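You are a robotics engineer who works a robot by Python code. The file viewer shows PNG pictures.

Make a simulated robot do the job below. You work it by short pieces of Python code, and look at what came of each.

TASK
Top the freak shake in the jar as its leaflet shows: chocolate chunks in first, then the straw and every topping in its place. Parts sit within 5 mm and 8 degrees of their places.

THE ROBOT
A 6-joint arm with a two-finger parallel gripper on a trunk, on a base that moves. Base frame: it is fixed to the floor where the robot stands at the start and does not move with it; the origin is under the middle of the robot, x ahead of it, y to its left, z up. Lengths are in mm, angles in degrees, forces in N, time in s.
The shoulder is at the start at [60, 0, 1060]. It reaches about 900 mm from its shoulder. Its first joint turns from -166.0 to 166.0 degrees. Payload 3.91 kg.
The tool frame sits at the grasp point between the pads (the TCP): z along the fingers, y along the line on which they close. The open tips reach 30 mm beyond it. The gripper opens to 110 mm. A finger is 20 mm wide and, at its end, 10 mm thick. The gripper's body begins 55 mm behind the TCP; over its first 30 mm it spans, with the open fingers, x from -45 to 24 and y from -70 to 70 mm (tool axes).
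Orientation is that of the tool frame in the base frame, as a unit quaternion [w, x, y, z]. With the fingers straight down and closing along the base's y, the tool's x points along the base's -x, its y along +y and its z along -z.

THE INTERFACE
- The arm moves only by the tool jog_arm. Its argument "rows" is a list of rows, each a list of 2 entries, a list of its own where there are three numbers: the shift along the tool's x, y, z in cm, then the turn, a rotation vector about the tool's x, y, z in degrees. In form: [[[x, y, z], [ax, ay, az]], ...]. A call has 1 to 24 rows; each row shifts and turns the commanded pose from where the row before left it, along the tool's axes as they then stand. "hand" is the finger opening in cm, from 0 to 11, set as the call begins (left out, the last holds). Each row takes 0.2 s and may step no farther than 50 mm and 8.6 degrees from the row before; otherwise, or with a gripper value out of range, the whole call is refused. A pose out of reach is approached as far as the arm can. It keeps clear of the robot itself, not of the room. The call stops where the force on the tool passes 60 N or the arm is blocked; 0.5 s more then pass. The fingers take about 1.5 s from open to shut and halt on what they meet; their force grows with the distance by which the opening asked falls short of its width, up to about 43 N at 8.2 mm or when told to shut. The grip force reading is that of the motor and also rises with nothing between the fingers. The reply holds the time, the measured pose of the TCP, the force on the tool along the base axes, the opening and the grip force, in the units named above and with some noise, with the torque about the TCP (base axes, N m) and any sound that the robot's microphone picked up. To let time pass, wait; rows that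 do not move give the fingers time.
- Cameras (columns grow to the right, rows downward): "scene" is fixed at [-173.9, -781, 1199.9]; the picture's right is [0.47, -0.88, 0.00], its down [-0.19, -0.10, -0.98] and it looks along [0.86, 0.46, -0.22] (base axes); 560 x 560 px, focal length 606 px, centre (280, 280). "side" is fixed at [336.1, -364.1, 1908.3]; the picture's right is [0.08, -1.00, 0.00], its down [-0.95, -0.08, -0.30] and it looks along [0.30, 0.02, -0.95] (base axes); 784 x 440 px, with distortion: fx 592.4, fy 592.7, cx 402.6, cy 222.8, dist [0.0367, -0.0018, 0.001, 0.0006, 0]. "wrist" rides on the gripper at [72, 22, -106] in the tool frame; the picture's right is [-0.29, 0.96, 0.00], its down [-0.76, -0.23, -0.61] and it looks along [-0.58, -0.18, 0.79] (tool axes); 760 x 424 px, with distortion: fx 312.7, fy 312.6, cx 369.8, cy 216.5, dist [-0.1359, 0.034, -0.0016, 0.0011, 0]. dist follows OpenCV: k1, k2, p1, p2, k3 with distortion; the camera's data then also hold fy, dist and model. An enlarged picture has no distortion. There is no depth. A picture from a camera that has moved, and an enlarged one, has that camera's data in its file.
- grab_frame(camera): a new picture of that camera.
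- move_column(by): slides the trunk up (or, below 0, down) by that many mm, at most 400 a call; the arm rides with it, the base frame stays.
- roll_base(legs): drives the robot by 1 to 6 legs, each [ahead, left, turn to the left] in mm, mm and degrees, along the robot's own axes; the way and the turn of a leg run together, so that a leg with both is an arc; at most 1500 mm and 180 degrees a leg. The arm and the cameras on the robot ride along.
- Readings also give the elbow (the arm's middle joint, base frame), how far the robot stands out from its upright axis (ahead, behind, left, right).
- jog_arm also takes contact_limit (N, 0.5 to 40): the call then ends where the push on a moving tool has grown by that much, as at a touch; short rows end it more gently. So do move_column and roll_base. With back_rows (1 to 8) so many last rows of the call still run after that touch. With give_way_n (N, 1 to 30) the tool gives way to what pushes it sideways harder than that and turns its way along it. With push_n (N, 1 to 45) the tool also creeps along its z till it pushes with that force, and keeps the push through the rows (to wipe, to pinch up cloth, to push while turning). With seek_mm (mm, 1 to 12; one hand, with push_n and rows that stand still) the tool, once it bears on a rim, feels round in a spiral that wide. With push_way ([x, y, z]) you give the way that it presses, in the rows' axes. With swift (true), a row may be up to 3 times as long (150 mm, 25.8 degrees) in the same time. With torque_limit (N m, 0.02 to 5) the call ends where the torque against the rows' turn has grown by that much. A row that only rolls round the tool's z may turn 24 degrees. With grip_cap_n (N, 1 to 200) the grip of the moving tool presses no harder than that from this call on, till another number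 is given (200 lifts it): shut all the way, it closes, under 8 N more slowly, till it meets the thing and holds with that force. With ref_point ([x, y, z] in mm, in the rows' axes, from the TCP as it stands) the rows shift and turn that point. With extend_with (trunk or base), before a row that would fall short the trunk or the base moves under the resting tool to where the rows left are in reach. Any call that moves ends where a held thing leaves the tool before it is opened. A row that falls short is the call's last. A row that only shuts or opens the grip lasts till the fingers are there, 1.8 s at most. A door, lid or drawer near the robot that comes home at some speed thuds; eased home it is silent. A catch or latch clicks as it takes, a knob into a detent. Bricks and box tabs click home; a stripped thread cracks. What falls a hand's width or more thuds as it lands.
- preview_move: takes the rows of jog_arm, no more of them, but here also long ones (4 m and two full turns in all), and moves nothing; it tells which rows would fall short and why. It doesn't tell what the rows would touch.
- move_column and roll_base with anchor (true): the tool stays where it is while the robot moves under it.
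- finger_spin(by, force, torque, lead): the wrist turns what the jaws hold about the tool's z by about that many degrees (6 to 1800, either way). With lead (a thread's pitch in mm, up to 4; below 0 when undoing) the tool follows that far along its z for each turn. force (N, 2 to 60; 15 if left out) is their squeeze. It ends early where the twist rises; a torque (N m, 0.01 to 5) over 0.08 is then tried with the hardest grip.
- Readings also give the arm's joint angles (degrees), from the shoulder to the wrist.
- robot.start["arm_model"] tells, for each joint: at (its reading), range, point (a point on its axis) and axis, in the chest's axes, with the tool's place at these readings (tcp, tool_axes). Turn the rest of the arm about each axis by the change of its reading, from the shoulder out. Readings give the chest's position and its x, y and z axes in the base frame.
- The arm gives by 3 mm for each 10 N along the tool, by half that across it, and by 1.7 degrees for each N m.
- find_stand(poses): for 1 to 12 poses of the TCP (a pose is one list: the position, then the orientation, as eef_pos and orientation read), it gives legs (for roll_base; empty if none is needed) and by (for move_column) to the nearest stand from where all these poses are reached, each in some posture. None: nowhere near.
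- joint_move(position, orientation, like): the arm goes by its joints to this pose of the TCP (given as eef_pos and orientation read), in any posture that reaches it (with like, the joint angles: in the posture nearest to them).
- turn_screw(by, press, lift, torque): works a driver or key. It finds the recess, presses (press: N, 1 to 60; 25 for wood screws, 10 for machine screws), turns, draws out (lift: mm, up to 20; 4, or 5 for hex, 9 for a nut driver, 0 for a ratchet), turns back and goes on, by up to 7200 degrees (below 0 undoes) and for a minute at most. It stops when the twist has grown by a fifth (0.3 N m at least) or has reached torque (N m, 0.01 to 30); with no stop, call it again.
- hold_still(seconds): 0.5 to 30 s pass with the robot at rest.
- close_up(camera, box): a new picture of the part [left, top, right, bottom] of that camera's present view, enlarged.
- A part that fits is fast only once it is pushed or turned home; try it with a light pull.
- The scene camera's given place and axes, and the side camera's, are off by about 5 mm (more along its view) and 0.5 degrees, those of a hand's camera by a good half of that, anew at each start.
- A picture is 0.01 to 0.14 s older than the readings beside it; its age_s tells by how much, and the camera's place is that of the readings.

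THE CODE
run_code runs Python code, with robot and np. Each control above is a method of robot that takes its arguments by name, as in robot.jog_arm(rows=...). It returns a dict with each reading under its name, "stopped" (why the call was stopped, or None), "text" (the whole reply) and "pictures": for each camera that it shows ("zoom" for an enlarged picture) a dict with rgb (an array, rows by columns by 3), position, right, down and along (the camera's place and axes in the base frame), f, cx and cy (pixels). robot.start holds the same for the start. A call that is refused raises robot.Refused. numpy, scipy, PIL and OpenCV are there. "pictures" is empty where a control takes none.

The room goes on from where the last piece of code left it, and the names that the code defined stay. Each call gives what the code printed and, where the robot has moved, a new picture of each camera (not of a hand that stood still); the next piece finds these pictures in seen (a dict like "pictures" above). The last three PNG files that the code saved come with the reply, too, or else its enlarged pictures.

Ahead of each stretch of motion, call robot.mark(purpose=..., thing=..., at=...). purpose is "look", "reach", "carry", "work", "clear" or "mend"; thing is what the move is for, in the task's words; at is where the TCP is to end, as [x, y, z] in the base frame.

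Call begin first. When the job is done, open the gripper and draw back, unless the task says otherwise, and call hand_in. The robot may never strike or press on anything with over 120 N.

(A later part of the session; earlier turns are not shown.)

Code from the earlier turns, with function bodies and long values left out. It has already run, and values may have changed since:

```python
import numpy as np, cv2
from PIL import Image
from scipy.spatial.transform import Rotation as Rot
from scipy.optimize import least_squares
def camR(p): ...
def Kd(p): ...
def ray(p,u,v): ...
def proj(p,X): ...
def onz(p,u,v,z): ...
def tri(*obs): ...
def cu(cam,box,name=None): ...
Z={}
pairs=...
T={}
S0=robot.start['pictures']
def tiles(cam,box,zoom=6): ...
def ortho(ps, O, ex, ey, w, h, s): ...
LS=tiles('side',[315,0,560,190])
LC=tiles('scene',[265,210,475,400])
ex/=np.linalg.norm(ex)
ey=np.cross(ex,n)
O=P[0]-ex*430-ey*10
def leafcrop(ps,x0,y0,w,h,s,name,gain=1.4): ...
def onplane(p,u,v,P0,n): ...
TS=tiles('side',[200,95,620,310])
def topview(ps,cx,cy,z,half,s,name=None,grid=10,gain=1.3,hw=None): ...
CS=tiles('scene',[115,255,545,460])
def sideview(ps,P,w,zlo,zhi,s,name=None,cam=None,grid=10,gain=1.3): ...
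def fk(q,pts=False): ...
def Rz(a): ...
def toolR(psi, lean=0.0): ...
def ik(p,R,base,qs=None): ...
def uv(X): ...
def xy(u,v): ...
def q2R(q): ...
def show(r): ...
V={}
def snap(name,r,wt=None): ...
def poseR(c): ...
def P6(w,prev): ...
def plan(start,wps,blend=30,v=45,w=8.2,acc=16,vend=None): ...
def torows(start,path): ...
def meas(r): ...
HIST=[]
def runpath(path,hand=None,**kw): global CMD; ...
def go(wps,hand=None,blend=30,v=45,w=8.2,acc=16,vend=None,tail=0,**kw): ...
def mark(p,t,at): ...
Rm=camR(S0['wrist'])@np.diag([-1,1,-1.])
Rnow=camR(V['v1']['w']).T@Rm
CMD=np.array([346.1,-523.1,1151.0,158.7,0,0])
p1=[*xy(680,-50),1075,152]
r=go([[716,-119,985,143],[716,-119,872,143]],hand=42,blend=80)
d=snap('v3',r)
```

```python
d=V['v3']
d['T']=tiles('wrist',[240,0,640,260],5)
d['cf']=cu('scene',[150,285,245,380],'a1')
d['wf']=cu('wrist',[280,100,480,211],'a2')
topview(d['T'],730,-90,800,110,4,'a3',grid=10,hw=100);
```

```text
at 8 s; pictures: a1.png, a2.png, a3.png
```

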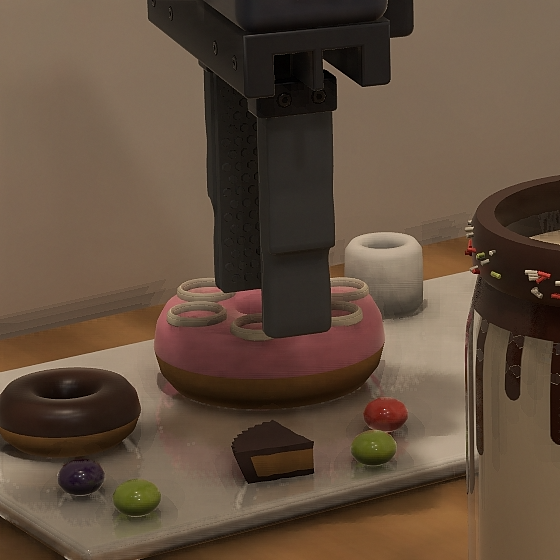

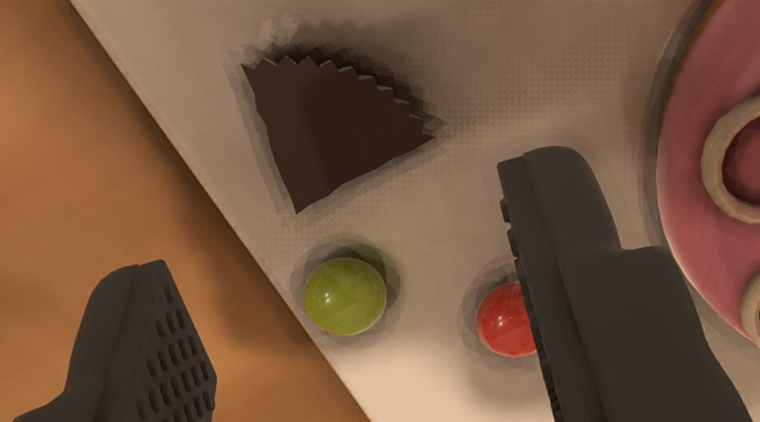

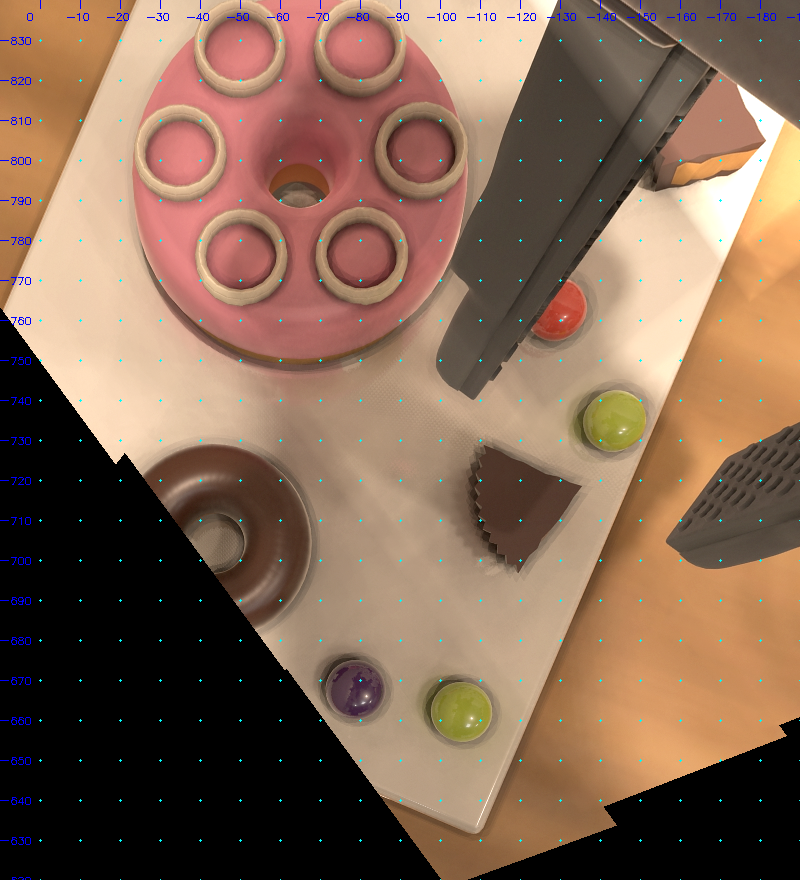

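```python
from scipy.ndimage import map_coordinates, gaussian_filter
def withpose(ps,pose):
    pos,R=pose
    return [dict(p,position=pos,right=R[0],down=R[1],along=R[2]) for p in ps]
def frontal(ps,X,half,s):
    o=np.array(ps[0]['position'],float); d=np.array(X)-o; d/=np.linalg.norm(d)
    e1=camR(ps[0])[0]; e1=e1-d*(e1@d); e1/=np.linalg.norm(e1); e2=np.cross(d,e1)
    O=np.array(X)-half*e1-half*e2
    im=ortho(ps,O,e1,e2,2*half,2*half,s)
    def to2(P):
        P=np.atleast_2d(P); r=P-o; Q=o+r*(((np.array(X)-o)@d)/(r@d))[:,None]
        return np.c_[(Q-O)@e1,(Q-O)@e2]*s
    def to3(uv): return O+e1*uv[0]/s+e2*uv[1]/s
    return im,to2,to3,d
def circ(X,r,n=72,nrm=None):
    a=np.linspace(0,2*np.pi,n,endpoint=False)
    return np.array(X)+r*np.c_[np.cos(a),np.sin(a),0*a]
def ellsil(X,a,c,o,n=72):
    D=np.array([a,a,c]); d=(np.array(X)-o)/D; d/=np.linalg.norm(d)
    e1=np.cross(d,[0.3,0.1,1]); e1/=np.linalg.norm(e1); e2=np.cross(d,e1); t=np.linspace(0,2*np.pi,n,endpoint=False)
    return np.array(X)+(np.cos(t)[:,None]*e1+np.sin(t)[:,None]*e2)*D
def fitcont(ps,X,P3,search=6,mode='edge',s=8,mask=None,scales=(0.94,0.97,1,1.03,1.06),freescale=True,tol=0.7):
    X=np.array(X,float); half=np.max(np.linalg.norm(P3-X,axis=1))+search+3
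    im,to2,to3,d=frontal(ps,X,half,s)
    c0=to2(X)[0]; C=to2(P3)-c0
    tg=np.roll(C,-1,0)-np.roll(C,1,0); N=np.c_[tg[:,1],-tg[:,0]]; N/=np.linalg.norm(N,axis=1)[:,None]; N*=np.sign(np.sum(N*C,1))[:,None]
    if mask is not None: C=C[mask];N=N[mask]
    L=np.log(im.astype(float)+12); sg=0.18*s
    if mode=='edge':
        gx=np.stack([gaussian_filter(L[...,k],sg,order=(0,1)) for k in range(3)],-1); gy=np.stack([gaussian_filter(L[...,k],sg,order=(1,0)) for k in range(3)],-1)
        def resp(P,Nn):
            o=0
            for k in range(3):
                o=o+(map_coordinates(gx[...,k],[P[...,1],P[...,0]],order=1)*Nn[...,0]+map_coordinates(gy[...,k],[P[...,1],P[...,0]],order=1)*Nn[...,1])**2
            return np.sqrt(o)
    else:
        G=gaussian_filter(mode(im.astype(float)),0.45*s)
        def resp(P,Nn): return np.maximum(map_coordinates(G,[P[...,1],P[...,0]],order=1)-np.percentile(G,30),0)**2
    g=np.arange(-search*s,search*s+1,0.3*s); DX,DY=np.meshgrid(g,g); D=np.c_[DX.ravel(),DY.ravel()]
    best=(-1,)
    for sc in (scales if freescale else (1,)):
        v=np.sqrt(resp(c0+D[:,None,:]+sc*C[None],N[None])).mean(1); i=v.argmax()
        if v[i]>best[0]: best=(v[i],D[i],sc)
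    x=np.r_[best[1],best[2]]
    for it in range(3):
        t=np.linspace(-tol*s,tol*s,41); P=c0+x[:2]+x[2]*C
        R=resp(P[:,None,:]+t[None,:,None]*N[:,None,:],N[:,None,:]); k=R.argmax(1); wv=R.max(1); ok=(k>0)&(k<40)
        E=P+t[k][:,None]*N; wv=np.minimum(wv/np.median(wv),1.2)*ok
        f=lambda y: wv*np.sum((E-(c0+y[:2]+(y[2] if freescale else 1)*C))*N,1)
        x=least_squares(f,x,loss='cauchy',f_scale=0.12*s).x
        if not freescale: x[2]=1
    res=np.median(np.abs(f(x)[ok]))/s
    vis=(255*(im/255.*1.3).clip(0,1)**0.75).astype(np.uint8).copy()
    for p in (c0+x[:2]+x[2]*C)[::2]: cv2.circle(vis,(int(round(p[0])),int(round(p[1]))),1,(0,255,255),-1)
    return to3(c0+x[:2]),x[2],res,vis
def montage(ims,labels,sz=150,cols=8,name='a1'):
    rows=int(np.ceil(len(ims)/cols)); M=np.zeros((rows*sz,min(cols,len(ims))*sz,3),np.uint8)
    for i,(im,l) in enumerate(zip(ims,labels)):
        t=cv2.resize(im,(sz,sz),interpolation=cv2.INTER_AREA); cv2.putText(t,l,(2,12),0,0.42,(255,255,0),1)
        M[i//cols*sz:(i//cols+1)*sz,i%cols*sz:(i%cols+1)*sz]=t
    Image.fromarray(M).save(name+'.png')
VT={'side':TS+LS,'scene':CS+LC,'v1':[V['v1']['w1'],V['v1']['w2']],'v2':V['v2']['T'],'v3':V['v3']['T']}
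def norm_obs(ps,X):
    Xc=camR(ps[0])@(np.array(X)-ps[0]['position']); return Xc[:2]/Xc[2]
OBS=[]; PTS={}
cand={'red1':T['red1'],'pur1':T['pur1'],'grn1':T['grn1'],'red2':T['red2'],'grn2':T['grn2'],'pur2':onz(Z['s_tray'],409,47,795.5)}
cv_={'red1':['side','scene'],'pur1':['side','scene','v1','v3'],'grn1':['side','scene','v1','v3'],'red2':['side','scene','v1','v2'],'grn2':['side','scene','v1','v2','v3'],'pur2':['side','v1','v2']}
ims=[];lb=[]
for k,X in cand.items():
    PTS[k]=np.array(X)
    for v in cv_[k]:
        ps=VT[v]; Xo,sc,res,vis=fitcont(ps,X,ellsil(X,7.35,5.5,ps[0]['position']),search=7)
        OBS.append((v,k,norm_obs(ps,Xo),0.35 if v=='v1' else 0.2)); ims.append(vis); lb.append(f'{k} {v} {sc:.2f}')
dc=np.array([789.0,-68.3,817.2])
ringmode=lambda im: im[...,1]/(im[...,0]+10)*(im[...,0]>40)
for i in range(6):
    a=np.radians(30+60*i); X=dc+27*np.array([np.cos(a),np.sin(a),0]); k='ring%d'%i; PTS[k]=X
    for v in ['side','v2','v3']:
        ps=VT[v]; Xo,sc,res,vis=fitcont(ps,X,circ(X,9.2),search=6,mode=ringmode,tol=1.2)
        OBS.append((v,k,norm_obs(ps,Xo),0.3)); ims.append(vis); lb.append(f'{k} {v} {sc:.2f}')
for k,rr,vs in [('jartop',36.3,['side','scene','v1','v2']),('w1',4.5,['side','scene','v2']),('w2',4.5,['side','scene','v2']),('w3',4.5,['side','scene','v2'])]:
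    X=T[k]; PTS[k]=np.array(X)
    for v in vs:
        ps=VT[v]; Xo,sc,res,vis=fitcont(ps,X,circ(X,rr,144 if rr>10 else 72),search=6,scales=(0.98,0.99,1,1.01,1.02))
        OBS.append((v,k,norm_obs(ps,Xo),0.35 if v=='v1' else 0.2)); ims.append(vis); lb.append(f'{k} {v} {sc:.3f}')
montage(ims,lb,150,9)
```

```text
at 8 s; pictures: a1.png
```

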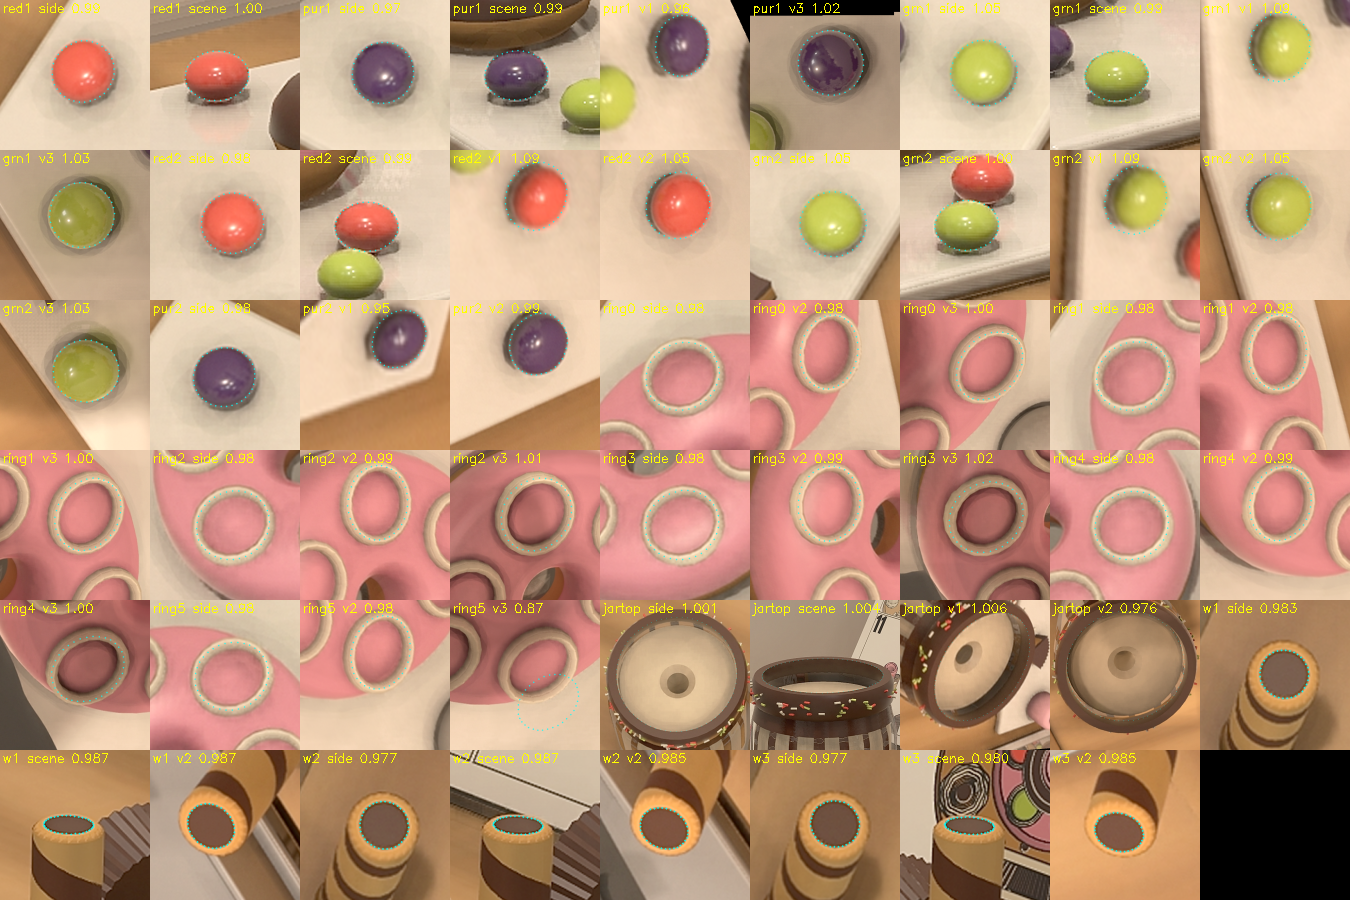

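```python
import inspect
def fitcont(ps,X,P3,search=6,mode='edge',s=8,mask=None,scales=(0.94,0.97,1,1.03,1.06),freescale=True,tol=0.7,sign=0):
    X=np.array(X,float); half=np.max(np.linalg.norm(P3-X,axis=1))+search+3
    im,to2,to3,d=frontal(ps,X,half,s)
    c0=to2(X)[0]; C=to2(P3)-c0
    tg=np.roll(C,-1,0)-np.roll(C,1,0); N=np.c_[tg[:,1],-tg[:,0]]; N/=np.linalg.norm(N,axis=1)[:,None]; N*=np.sign(np.sum(N*C,1))[:,None]
    if mask is not None: C=C[mask];N=N[mask]
    L=np.log(im.astype(float)+12); sg=0.18*s
    if mode=='chroma': L=L-L.mean(2,keepdims=True); sg=0.25*s
    if mode in('edge','chroma'):
        gx=np.stack([gaussian_filter(L[...,k],sg,order=(0,1)) for k in range(3)],-1); gy=np.stack([gaussian_filter(L[...,k],sg,order=(1,0)) for k in range(3)],-1)
        def resp(P,Nn):
            o=0;m=0
            for k in range(3):
                g=(map_coordinates(gx[...,k],[P[...,1],P[...,0]],order=1)*Nn[...,0]+map_coordinates(gy[...,k],[P[...,1],P[...,0]],order=1)*Nn[...,1]); o=o+g*g; m=m+g
            return np.sqrt(o) if sign==0 else np.maximum(sign*m,0)+1e-9
    else:
        G=gaussian_filter(mode(im.astype(float)),0.45*s); G=G-gaussian_filter(G,2.0*s)
        def resp(P,Nn): return np.maximum(map_coordinates(G,[P[...,1],P[...,0]],order=1),0)**2+1e-12
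    g=np.arange(-search*s,search*s+1,0.3*s); DX,DY=np.meshgrid(g,g); D=np.c_[DX.ravel(),DY.ravel()]
    best=(-1,)
    for sc in (scales if freescale else (1,)):
        v=np.sqrt(resp(c0+D[:,None,:]+sc*C[None],N[None])).mean(1); i=v.argmax()
        if v[i]>best[0]: best=(v[i],D[i],sc)
    x=np.r_[best[1],best[2]]
    for it in range(3):
        t=np.linspace(-tol*s,tol*s,41); P=c0+x[:2]+x[2]*C
        R=resp(P[:,None,:]+t[None,:,None]*N[:,None,:],N[:,None,:]); k=R.argmax(1); wv=R.max(1); ok=(k>0)&(k<40)
        E=P+t[k][:,None]*N; wv=np.minimum(wv/np.median(wv),1.2)*ok
        f=lambda y: wv*np.sum((E-(c0+y[:2]+(y[2] if freescale else 1)*C))*N,1)
        x=least_squares(f,x,loss='cauchy',f_scale=0.12*s).x
        if not freescale: x[2]=1
    res=np.median(np.abs(f(x)[ok]))/s
    vis=(255*(im/255.*1.3).clip(0,1)**0.75).astype(np.uint8).copy()
    for p in (c0+x[:2]+x[2]*C)[::2]: cv2.circle(vis,(int(round(p[0])),int(round(p[1]))),max(1,vis.shape[0]//250),(0,255,255),-1)
    return to3(c0+x[:2]),x[2],res,vis
OBS=[o for o in OBS if o[1] not in cand and not(o[1]=='ring5' and o[0]=='v3') and not(o[1]=='jartop' and o[0]=='v2')]
ims=[];lb=[]
for k,X in cand.items():
    for v in cv_[k]:
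        ps=VT[v]; Xo,sc,res,vis=fitcont(ps,X,ellsil(X,7.35,5.5,ps[0]['position']),search=7,mode='chroma')
        OBS.append((v,k,norm_obs(ps,Xo),0.4 if v=='v1' else 0.2)); ims.append(vis); lb.append(f'{k} {v} {sc:.2f}')
X=T['jartop']+[0,0,-18]; PTS['jarhole']=X
for v in ['side','v1','v2']:
    ps=VT[v]; Xo,sc,res,vis=fitcont(ps,X,circ(X,6.6),search=6,sign=1)
    OBS.append((v,'jarhole',norm_obs(ps,Xo),0.3)); ims.append(vis); lb.append(f'hole {v} {sc:.2f}')
OBS.append(('v2','jartop',norm_obs(VT['v2'],[654.8,-287.5,916]),0.3))
# leaflet patches
def patchmatch(psA,psB,X,e1,e2,half=12,search=9,s=5):
    a=ortho(psA,X-half*e1-half*e2,e1,e2,2*half,2*half,s); H=half+search
    b=ortho(psB,X-H*e1-H*e2,e1,e2,2*H,2*H,s)
    def pre(i):
        g=np.log(i.astype(np.float32).mean(2)+12); return (gaussian_filter(g,0.35*s)-gaussian_filter(g,2*s)).astype(np.float32)
    m=cv2.matchTemplate(pre(b),pre(a),cv2.TM_CCOEFF_NORMED); j,i=np.unravel_index(m.argmax(),m.shape)
    if not(0<i<m.shape[1]-1 and 0<j<m.shape[0]-1): return None,0
    di=0.5*(m[j,i-1]-m[j,i+1])/(m[j,i-1]-2*m[j,i]+m[j,i+1]); dj=0.5*(m[j-1,i]-m[j+1,i])/(m[j-1,i]-2*m[j,i]+m[j+1,i])
    return X+e1*((i+di)/s-search)+e2*((j+dj)/s-search),m[j,i]
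for n_,(px,py,vs) in enumerate([(185,240,['scene']),(420,250,['scene']),(905,230,['scene']),(1145,260,['scene']),(180,540,['scene']),(660,540,['scene']),(1230,415,['scene']),(540,780,['scene','v2']),(530,840,['scene','v2']),(960,800,['scene','v2']),(1020,860,['v2']),(1080,800,['v2']),(830,660,['scene']),(580,65,['scene'])]):
    X=O+ex*px/3+ey*py/3; k='L%d'%n_; PTS[k]=X; OBS.append(('side',k,norm_obs(VT['side'],X),0.15))
    for v in vs:
        Xo,sc=patchmatch(VT['side'],VT[v],X,ex,ey,search=14); print(k,v,round(float(sc),2),None if Xo is None else Xo-X)
        if sc>0.6: OBS.append((v,k,norm_obs(VT[v],Xo),0.3))
montage(ims,lb,150,9)
Z['w_l']=cu('wrist',[140,270,300,359],'a2'); Z['w_r']=cu('wrist',[440,215,620,315],'a3')
```

```text
L0 scene 0.94 [-1.06  1.3  -2.51]
L1 scene 0.96 [-0.74  1.42 -2.07]
L2 scene 0.93 [ 0.09  1.81 -0.96]
L3 scene 0.96 [ 0.52  2.24 -0.52]
L4 scene 0.95 [-0.93  2.17 -2.83]
L5 scene 0.94 [-0.09  2.49 -1.66]
L6 scene 0.97 [ 0.8   2.77 -0.38]
L7 scene 0.96 [-0.13  3.12 -2.11]
L7 v2 0.95 [ 0.65  5.22 -2.12]
L8 scene 0.93 [-0.18  3.3  -2.3 ]
L8 v2 0.93 [ 0.55  5.34 -2.35]
L9 scene 0.94 [ 0.58  3.51 -1.2 ]
L9 v2 0.93 [ 0.85  2.88 -0.37]
L10 v2 0.96 [ 0.7   2.47 -0.37]
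L11 v2 0.93 [0.9  2.19 0.13]
L12 scene 0.97 [ 0.26  2.98 -1.39]
L13 scene 0.97 [-0.6   1.1  -1.64]
at 8 s; pictures: a1.png, a2.png, a3.png
```

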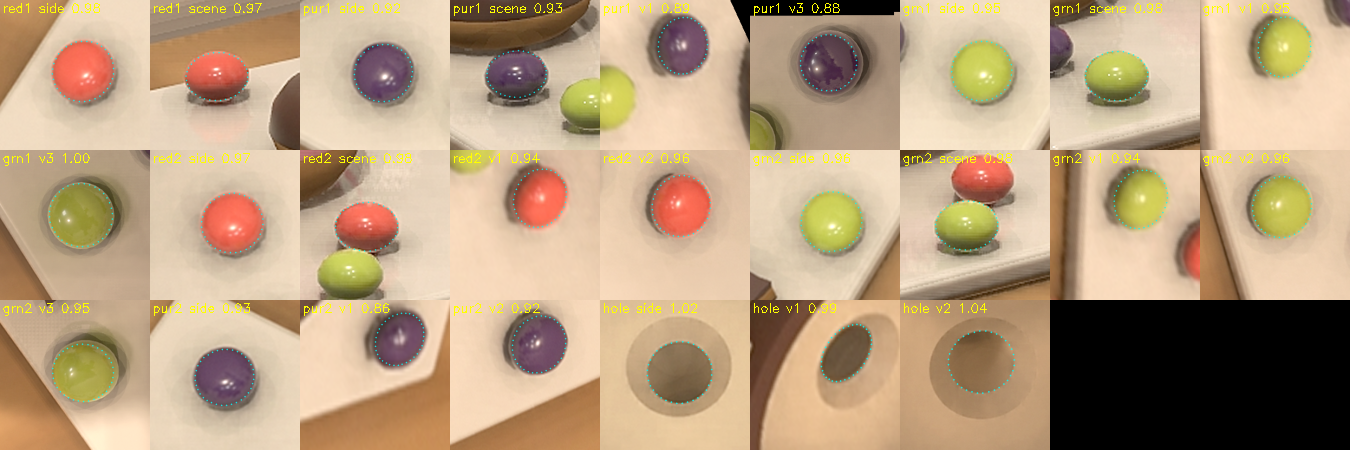

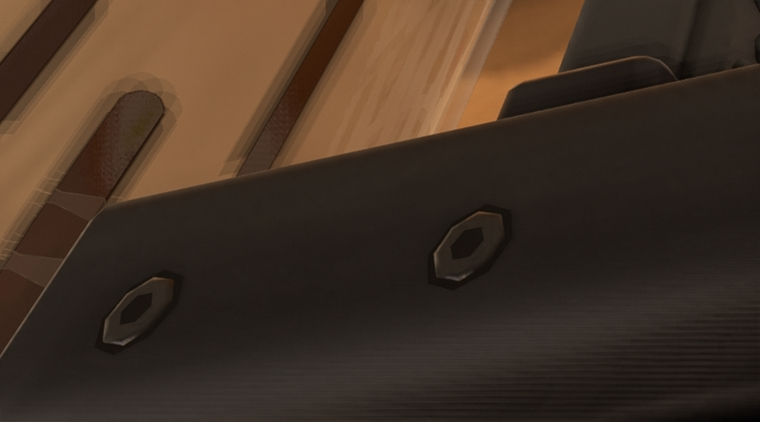

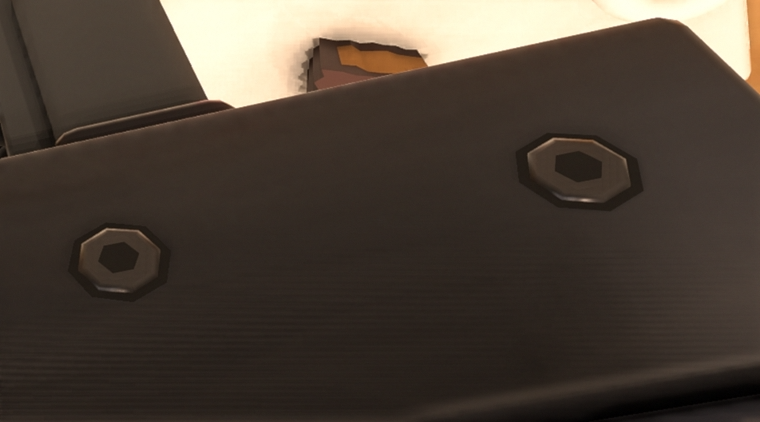

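```python
def pn(p,u,v): 
    o,r=ray(p,u,v); c=camR(p)@r; return c[:2]/c[2]
V['v0']={'r':{k:v for k,v in robot.start.items() if k not in('pictures','arm_model')},'w':S0['wrist']}
# chunk corners
for k,obs in {'cC_tip':[('side',[718.5,-138.5,800]),('v2',[715.3,-133.5,800]),('v3',(V['v3']['wf'],297,214)),('scene',(V['v3']['cf'],248,451))],
              'cC_a':[('side',[728.6,-114.8,800]),('v2',[725.3,-109.5,800]),('v3',(V['v3']['wf'],437,137))],
              'cA_tip':[('side',[877.6,-105.9,800]),('v2',[874.6,-99.8,800])],'cA_a':[('side',[883.5,-131,800]),('v2',[880.7,-125,800])],
              'cB_a':[('side',[825.7,-172.5,800]),('v2',[823.2,-166.8,800])]}.items():
    PTS[k]=np.array(obs[0][1],float)
    for v,o in obs:
        if k=='cC_tip' and v=='scene': continue
        OBS.append((v,k,pn(*o) if isinstance(o,tuple) else norm_obs(VT[v],o),0.4))
OBS.append(('scene','cC_tip',pn(V['v3']['cf'],314,441),0.4))
for k,(a,b) in pairs.items():
    if k in('cookhole','sockA','sockB','sockC','strawtop','wmtop'):
        PTS[k]=T[k]; OBS.append(('side',k,pn(Z[a[0]],a[1],a[2]),0.5)); OBS.append(('scene',k,pn(Z[b[0]],b[1],b[2]),0.5))
# tool features: (camera, view, name, width, norm)
TO=[]
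for nm,p,u,v in [('S1',Z['w_l'],136,308),('S2',Z['w_l'],467,243),('S3',Z['w_r'],118,257),('S4',Z['w_r'],578,166)]: TO.append(('wrist','v3',nm,0,pn(p,u,v),0.1))
for nm,u,v in [('F-+',163,261),('F--',216,378),('F++',498,163)]: TO.append(('wrist','v3',nm,42,pn(V['v3']['wf'],u,v),0.3))
for nm,u,v in [('F-+',64,186),('F--',100,241),('F++',511,57)]: TO.append(('wrist','v0',nm,110,pn(Z['w_a'],u,v),0.4))
for vw,p,w,L in [('v0',Z['c_fing'],110,[('S2',56,19),('S1',137,18),('F-+',263,528)]),('v0',Z['c_grip'],110,[('S3',30,291),('F+-',66,519)]),
                 ('v1',V['v1']['c'],110,[('S4',144.5,285),('S3',174.5,285),('S2',256.5,283),('S1',293.5,282)]),('v1',V['v1']['cf'],110,[('F-+',399,478),('F++',53,421),('F+-',123,416)]),
                 ('v2',V['v2']['cf'],110,[('S4',99,80),('S3',138,84),('S2',236,96),('S1',279,101),('F-+',349,486),('F++',128,422),('F+-',194,418)]),
                 ('v3',V['v3']['cf'],42,[('S2',215,47),('S1',234,62),('F++',226,292)])]:
    for nm,u,v in L: TO.append(('scene',vw,nm,w,pn(p,u,v),0.4))
MR0=np.array(camR(S0['wrist'])@np.diag([-1,1,-1.])); 
Rs=[camR(V[v]['w'])@meas(V[v]['r'])[1] for v in V]; MR0=Rot.from_matrix(np.array(Rs)).mean().as_matrix(); Mt0=np.array([72,22,-106.])
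print([Rot.from_matrix(R@MR0.T).as_rotvec(degrees=True) for R in Rs])
VC={'v2':HIST[0][0],'v3':HIST[1][0]}
def ex_(w): return Rot.from_rotvec(np.radians(w)).as_matrix()
def runBA(verbose=True):
    global CAL
    vs=[v for v in V if any(o[0]==v for o in OBS) or any(t[1]==v for t in TO)]; ks=list(PTS); ki={k:i for i,k in enumerate(ks)}
    g0=np.array([17,55,35,-66,10,0.5,30.])
    n0=18+7+3+3
    base={v:meas(V[v]['r']) for v in vs}
    def unpack(x):
        c={}
        for i,nm in enumerate(['scene','side']): c[nm]=(np.array(S0[nm]['position'])+x[6*i:6*i+3], camR(S0[nm])@ex_(x[6*i+3:6*i+6]).T)
        c['Mt']=Mt0+x[12:15]; c['MR']=MR0@ex_(x[15:18]).T; c['g']=g0+x[18:25]; c['off']=x[25:28]; c['Mgiven']=Mt0+x[28:31]
        c['tool']={v:(base[v][0]+x[n0+6*i:n0+6*i+3], ex_(x[n0+6*i+3:n0+6*i+6])@base[v][1]) for i,v in enumerate(vs)}
        for v in vs: p,R=c['tool'][v]; c[v]=(p+R@c['Mt'],c['MR']@R.T)
        c['P']={k:PTS[k]+x[n0+6*len(vs)+3*i:n0+6*len(vs)+3*i+3] for i,k in enumerate(ks)}
        return c
    def tf(nm,w,g):
        if nm[0]=='S': return np.array([g[0],{'1':-g[1],'2':-g[2],'3':g[2],'4':g[1]}[nm[1]],g[3]])
        return np.array([g[4]*(1 if nm[2]=='+' else -1),(w/2+g[5])*(1 if nm[1]=='+' else -1),g[6]])
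    def res(x,split=False):
        c=unpack(x); a=[];b=[];pr=[]
        for v,k,n,sg in OBS:
            Xc=c[v][1]@(c['P'][k]-c[v][0]); a.append((Xc[:2]-n*Xc[2])/sg/np.sqrt(1+n@n*0.5))
        for cam,v,nm,w,n,sg in TO:
            Xt=tf(nm,w,c['g'])
            if cam=='wrist': Xc=c['MR']@(Xt-c['Mt'])
            else: p,R=c['tool'][v]; Xc=c[cam][1]@(p+R@Xt-c[cam][0])
            b.append((Xc[:2]-n*Xc[2])/sg)
        pr+=[x[0:3]/5,x[3:6]/0.5,x[6:9]/5,x[9:12]/0.5,x[12:15]/3,x[15:18]/0.3,x[18:25]/np.array([5,8,8,5,0.5,0.7,0.3]),x[25:28]/2,x[28:31]/0.4]
        for i,v in enumerate(vs):
            p,R=c['tool'][v]; w=V[v]['w']
            pr+=[(p-base[v][0])/1.0, x[n0+6*i+3:n0+6*i+6]/0.15,(p+R@c['Mgiven']-w['position'])/1.0, Rot.from_matrix(camR(w).T@MR0@R.T).as_rotvec(degrees=True)/0.2]
            if v in VC: pr+=[(p-VC[v][:3]-c['off'])/0.7]
        cz=np.array([c['P'][k][2] for k in cand]); pr.append((cz-cz.mean())/0.25)
        cz=np.array([c['P']['ring%d'%i][2] for i in range(6)]); pr.append((cz-cz.mean())/0.2)
        cz=np.array([c['P']['w%d'%i][2] for i in (1,2,3)]); pr.append((cz-cz.mean())/0.2)
        cz=np.array([c['P'][k][2] for k in ('cC_tip','cC_a','cA_tip','cA_a','cB_a')]); pr.append((cz-cz.mean())/0.3)
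        pr.append((c['P']['jartop']-c['P']['jarhole'])[:2]/0.1)
        if split: return a,b,pr
        return np.concatenate(a+b+pr)
    x=np.zeros(n0+6*len(vs)+3*len(ks))
    s=least_squares(res,x,loss='soft_l1',f_scale=2.0,x_scale='jac',max_nfev=25); x=s.x; c=unpack(x); CAL=c
    if verbose:
        sd=np.sqrt(np.diag(np.linalg.pinv(s.jac.T@s.jac)))
        print('scene',x[:6],sd[:6]);print('side',x[6:12],sd[6:12]);print('mount',x[12:18],sd[12:18]);print('g',c['g'],'off',c['off'],sd[25:28],'Mg',c['Mgiven'])
        for i,v in enumerate(vs): print(v,'tool-reading',x[n0+6*i:n0+6*i+6],'tool-cmd',c['tool'][v][0]-VC[v][:3] if v in VC else '')
        a,b,pr=res(x,True)
        print('rms',np.sqrt(np.mean(np.square(a))),np.sqrt(np.mean(np.square(b))))
        for o,e in zip(OBS,a):
            if np.linalg.norm(e)>2.5: print(' bad',o[0],o[1],e*o[3])
        for o,e in zip(TO,b):
            if np.linalg.norm(e)>2.5: print(' bad',o[:4],e*o[5])
        for k in ks:
            if k[0]!='L': print(k,c['P'][k],end='; ')
    return c
c=runBA()
```

```text
[array([ 0.02, -0.08,  0.02]), array([0.07, 0.09, 0.14]), array([ 0.04,  0.04, -0.  ]), array([-0.14, -0.05, -0.15])]
scene [-0.38  3.14 -0.56 -0.31 -0.15 -0.03] [1.4  1.26 1.04 0.07 0.08 0.07]
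side [-2.11 -0.04 -0.16  0.15 -0.01  0.01] [1.99 1.56 1.7  0.09 0.11 0.08]
mount [-1.08 -1.61  4.41 -0.28 -0.06  0.37] [0.34 0.15 0.44 0.06 0.11 0.07]
g [ 23.48  45.92  25.19 -64.12   9.74   1.1   29.95] off [ 0.7  -1.54 -0.11] [0.7  0.68 0.66] Mg [  72.28   21.99 -106.28]
v1 tool-reading [ 0.22 -0.13  0.36  0.11 -0.02  0.03] tool-cmd 
v2 tool-reading [-1.65  0.74 -0.01 -0.12 -0.    0.01] tool-cmd [ 0.33 -1.79 -0.01]
v3 tool-reading [ 0.27  0.12  0.56 -0.04  0.01 -0.03] tool-cmd [ 1.17 -1.48 -0.24]
v0 tool-reading [-1.   -0.5   0.87  0.08  0.04 -0.04] tool-cmd 
rms 0.2556687254139058 0.7366585647839277
 bad ('scene', 'v1', 'F++', 110) [1.43 0.17]
 bad ('scene', 'v2', 'F++', 110) [1.02 0.3 ]
red1 [719.93  14.52 793.28]; pur1 [667.82 -80.29 793.58]; grn1 [ 662.21 -106.74  793.33]; red2 [ 763.49 -131.51  793.37]; grn2 [ 735.11 -146.19  793.5 ]; pur2 [914.36 -80.04 793.4 ]; ring0 [811.11 -53.26 816.23]; ring1 [787.84 -39.83 816.23]; ring2 [764.57 -53.28 816.23]; ring3 [764.58 -80.16 816.23]; ring4 [787.86 -93.56 816.23]; ring5 [811.08 -80.11 816.23]; jartop [ 654.91 -288.48  914.72]; w1 [ 576.24 -443.79  868.82]; w2 [ 622.95 -461.4   868.82]; w3 [ 669.67 -479.01  868.82]; jarhole [ 654.92 -288.5   895.81]; cC_tip [ 717.48 -135.29  798.78]; cC_a [ 727.74 -111.37  798.61]; cA_tip [ 876.65 -102.65  798.68]; cA_a [ 882.51 -127.82  798.68]; cB_a [ 824.58 -169.26  798.69]; wmtop [868.67 -60.14 815.1 ]; strawtop [ 716.24 -496.64 1012.28]; cookhole [ 815.71 -642.14  825.52]; sockA [ 852.72 -601.37  842.26]; sockB [ 762.82 -630.71  841.67]; sockC [ 833.84 -694.29  841.46];
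at 8 s; pictures: none, as the robot has not moved
```

```python
def CV(v): return withpose(VT[v],CAL[v])
a=topview(CV('v3'),714,-122,798.7,22,12,None,grid=5)
b=topview(CV('side'),714,-122,798.7,22,12,None,grid=5)
c_=topview(CV('side'),810,-169,798.7,22,12,None,grid=5)
d_=topview(CV('side'),867,-116,798.7,22,12,None,grid=5)
Image.fromarray(np.vstack([np.hstack([a,b]),np.hstack([c_,d_])])).save('a1.png')
# unwrap the jar wall to find the drip angles
JC=CAL['P']['jartop'].copy()
def unwrap(ps,C,r,a0,a1,z0,z1,s=4):
    A=np.radians(np.arange(a0,a1,0.2)); Zs=np.arange(z1,z0,-1/s); out=[]
    AA,ZZ=np.meshgrid(A,Zs); X=np.stack([C[0]+r*np.cos(AA),C[1]+r*np.sin(AA),ZZ],-1)
    acc=np.zeros(X.shape); ws=np.zeros(X.shape[:2])
    for p in ps:
        Xc=(X-np.array(p['position']))@camR(p).T; u=Xc[...,0]/Xc[...,2]*p['f']+p['cx']; v=Xc[...,1]/Xc[...,2]*p['f']+p['cy']
        H,W=p['rgb'].shape[:2]; m=np.clip(np.minimum(np.minimum(u-1,W-2-u),np.minimum(v-1,H-2-v)),0,20)
        acc+=cv2.remap(p['rgb'],u.astype(np.float32),v.astype(np.float32),cv2.INTER_CUBIC)*m[...,None]; ws+=m
    im=(acc/np.maximum(ws,1e-6)[...,None]*1.5).clip(0,255).astype(np.uint8).copy()
    for a in range(a0,a1,10): i=int((a-a0)*5); cv2.line(im,(i,im.shape[0]-25),(i,im.shape[0]),(0,255,255),1); cv2.putText(im,str(a),(i+2,im.shape[0]-5),0,0.4,(0,255,255),1)
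    return im
Image.fromarray(unwrap(CV('scene'),JC,44.5,-230,-70,810,920)).save('a2.png')
leafcrop(LS,110,160,150,205,14,'a3');
```

```text
at 8 s; pictures: a1.png, a2.png, a3.png
```

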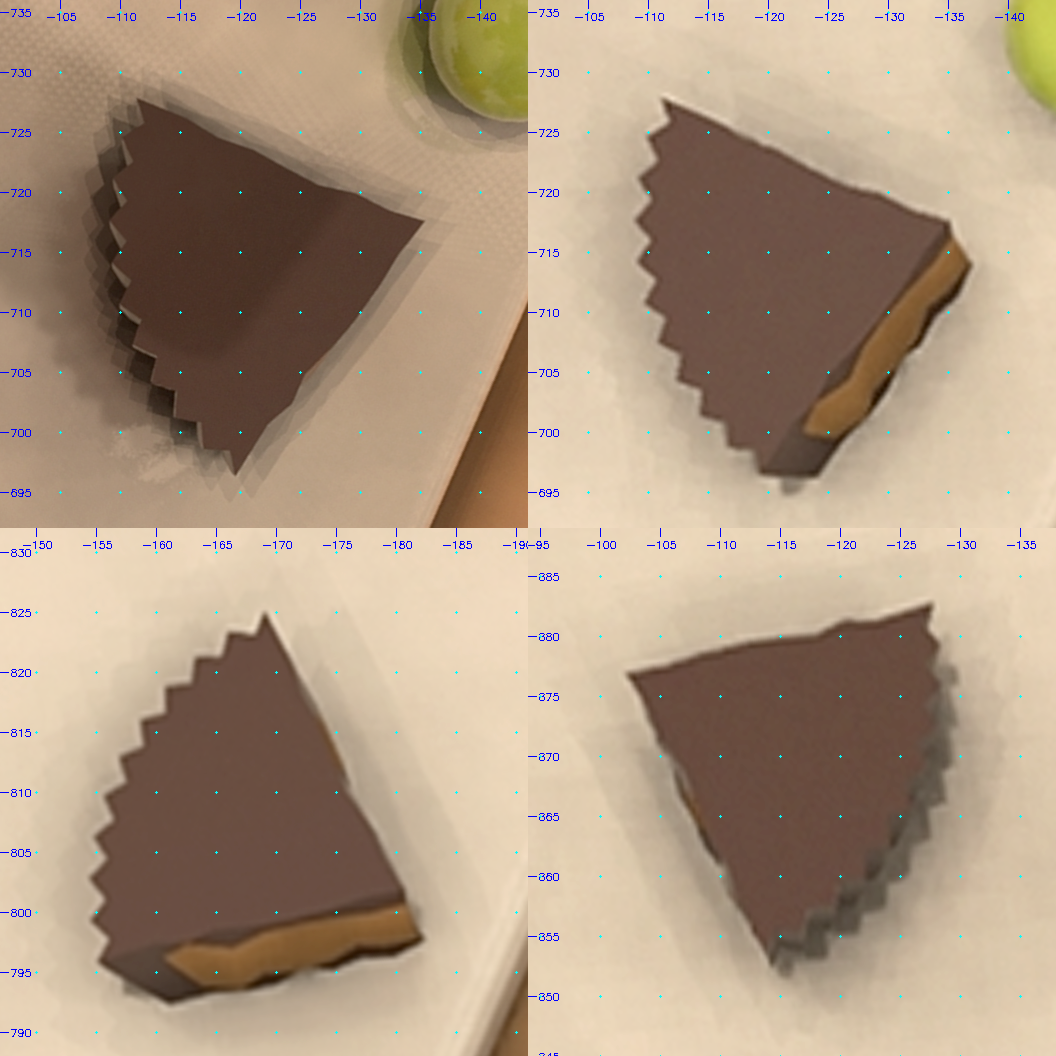

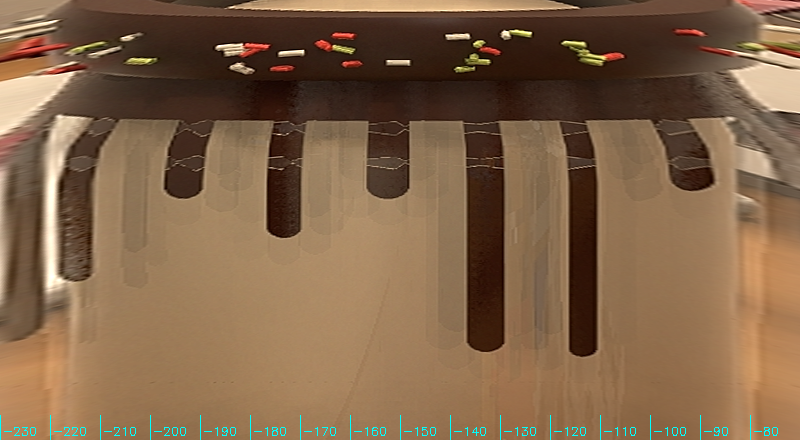

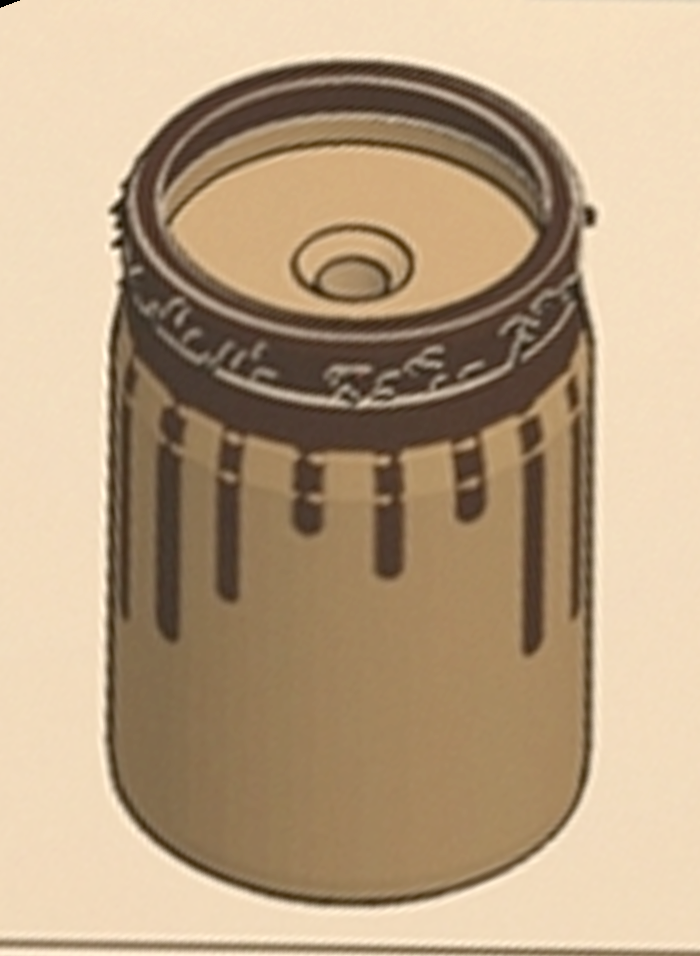

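```python
OFF=np.array([1.1,-1.5,-0.2]); YOFF=0.15
JY=-113.0
def e2(a): return np.array([np.cos(np.radians(a)),np.sin(np.radians(a)),0])
def C6(p,psi,lean=0,roll=0): return [*(np.array(p,float)-OFF),psi-YOFF,lean,roll]
def toolpose(): return CMD[:3]+OFF, Rz(YOFF)@poseR(CMD)
def campose(tp=None):
    p,R=tp or toolpose(); return p+R@CAL['Mt'],CAL['MR']@R.T
def fingerpts(w,tp=None):
    p,R=tp or toolpose(); out=[]
    for s in (1,-1):
        for y in (w/2,w/2+10):
            for x in (-10,10): out.append(p+R@np.array([x,s*y,30]))
    return np.array(out)
def zoomat(cam,X,half,pose=None,name=None,pts=None,gain=1.3):
    pose=pose or (CAL[cam] if cam!='wrist' else campose())
    b=dict(S0[cam],position=pose[0],right=pose[1][0],down=pose[1][1],along=pose[1][2])
    c=proj(b,X)[0]; W,H={'side':(784,440),'scene':(560,560),'wrist':(760,424)}[cam]
    h=max(half*b['f']/((np.array(X)-pose[0])@pose[1][2]),H/12); w=h*W/H
    l=np.clip(c[0]-w,0,W-2*w); t=np.clip(c[1]-h,0,H-2*h)
    p=withpose([cu(cam,[l,t,l+2*w,t+2*h])],pose)[0]
    if name: draw(p,pts,name,gain)
    return p
def draw(p,pts,name,gain=1.3):
    im=(255*(p['rgb']/255.*gain).clip(0,1)**0.75).astype(np.uint8).copy()
    if pts is not None:
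        for u,v in proj(p,pts):
            if abs(u)<5000 and abs(v)<5000: cv2.circle(im,(int(round(u)),int(round(v))),1,(0,255,255),-1)
    if name: Image.fromarray(im).save(name+'.png')
    return im
CH={'C':(np.array([717.6,-135.3,798.7]),105.2),'B':(np.array([801.7,-180.5,798.7]),64.6),'A':(np.array([876.8,-102.4,798.7]),-115.2)}
def chunkgrasp(k,side):
    tip,b=CH[k]; a=b+side*38.3
    return tip+9.5*e2(a)+12.65*e2(a-side*90)+[0,0,26],a
g,a=chunkgrasp('C',1); print(g,a)
mark('reach','chocolate chunk',g)
r=go([C6(g,a)],acc=10)
zoomat('scene',g-[0,0,25],40,name='a1',pts=fingerpts(42));
zoomat('wrist',g-[0,0,28],25,name='a2',pts=np.vstack([fingerpts(42),CH['C'][0],CAL['P']['cC_a'],CAL['P']['grn2']]));
```

```text
[ 717.49 -119.48  824.7 ] 143.5
t 9.8 rows 4 cmd [ 716.39 -117.98  824.9   143.35    0.      0.  ] err [ 1.31 -1.52  0.8 ] [-0.11  0.04 -0.18] F [-0.2, -0.5, -0.7] T [0.01, -0.01, -0.03] grip 42.0 0.0 stop None []
at 10 s; pictures: scene, wrist, side, a1.png, a2.png
```

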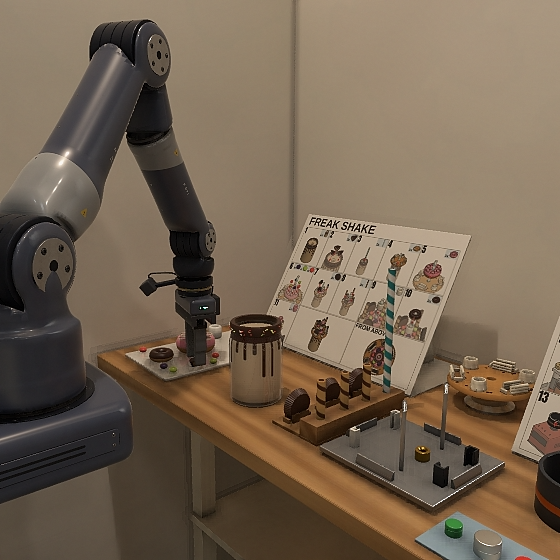

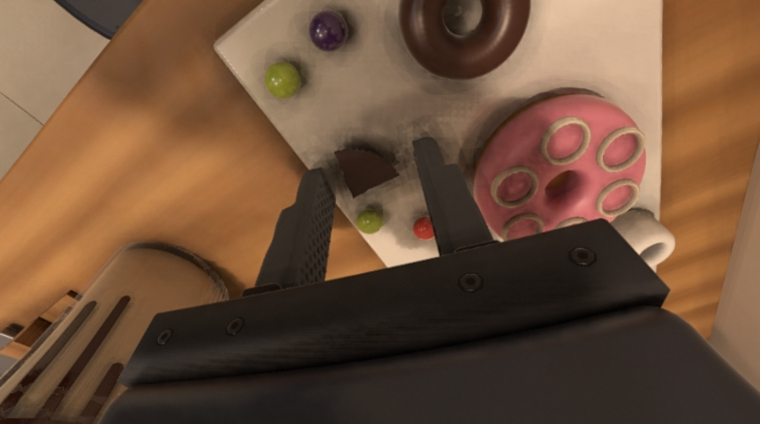

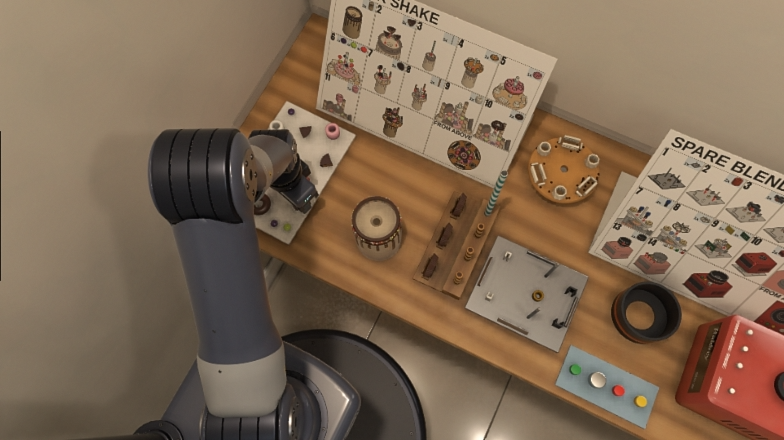

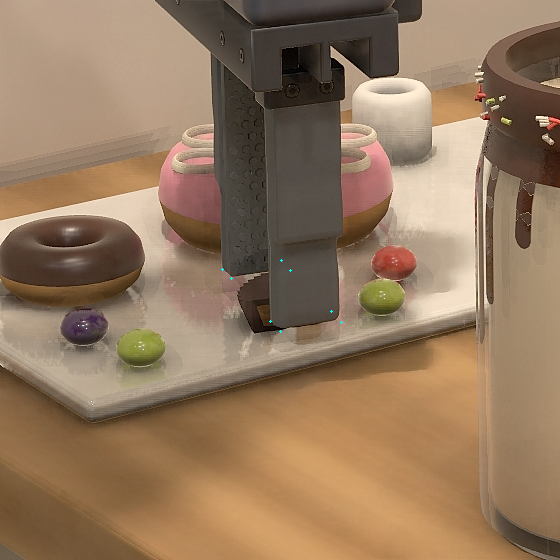

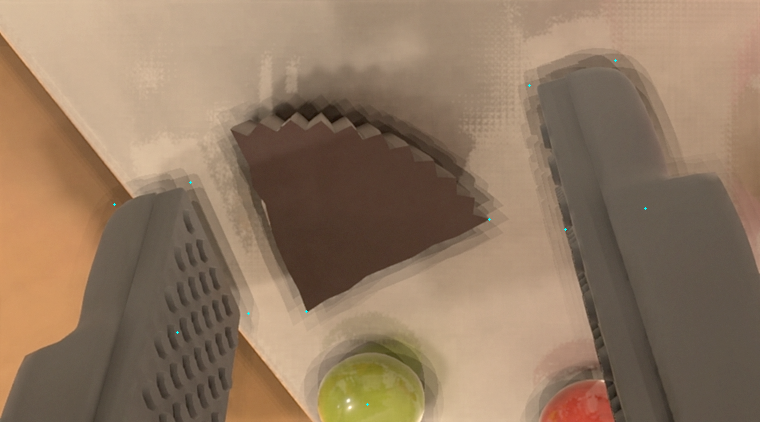

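```python
def grip(cap,**kw): return runpath([CMD.copy()],hand=0,grip_cap_n=cap,**kw)
r=grip(12)
def chunkplace(th,side,rt=8.6):
    a=th+side*38.3; tip=JC+rt*e2(th)
    return tip+9.5*e2(a)+12.65*e2(a-side*90)+[0,0,31.0],a
if 20<r['grip_width']<28:
    t,a=chunkplace(JY+240,1); print(t,a)
    mark('carry','chocolate chunk',t)
    r=go([C6([g[0],g[1],985],148),C6([t[0],t[1],985],a),C6(t+[0,0,14],a)],blend=[70,20])
    p=zoomat('wrist',toolpose()[0]-[0,0,35],50,name='a2',pts=np.vstack([circ(JC,36.3),circ(JC-[0,0,14],10.75)]))
    zoomat('scene',toolpose()[0]-[0,0,35],45,name='a1',pts=np.vstack([fingerpts(25),circ(JC,36.3)]));
```

```text
t 11.7 rows 1 cmd [ 716.39 -117.98  824.9   143.35    0.      0.  ] err [ 0.61  0.98 -0.2 ] [-0.22  0.07  0.03] F [-0.8, -0.7, 0.6] T [0.01, 0.0, -0.01] grip 24.8 10.8 stop None [('mean force', [-0.08, -0.21, 0.16])]
[ 643.76 -266.96  945.72] 165.3
t 14.2 rows 10 cmd [ 642.66 -265.46  959.92  165.15    0.      0.  ] err [ 0.84 -0.34  2.08] [-0.1   0.13  0.03] F [-0.4, 0.1, 0.9] T [0.01, 0.0, 0.03] grip 24.8 11.1 stop None []
at 14 s; pictures: scene, wrist, side, a2.png, a1.png
```

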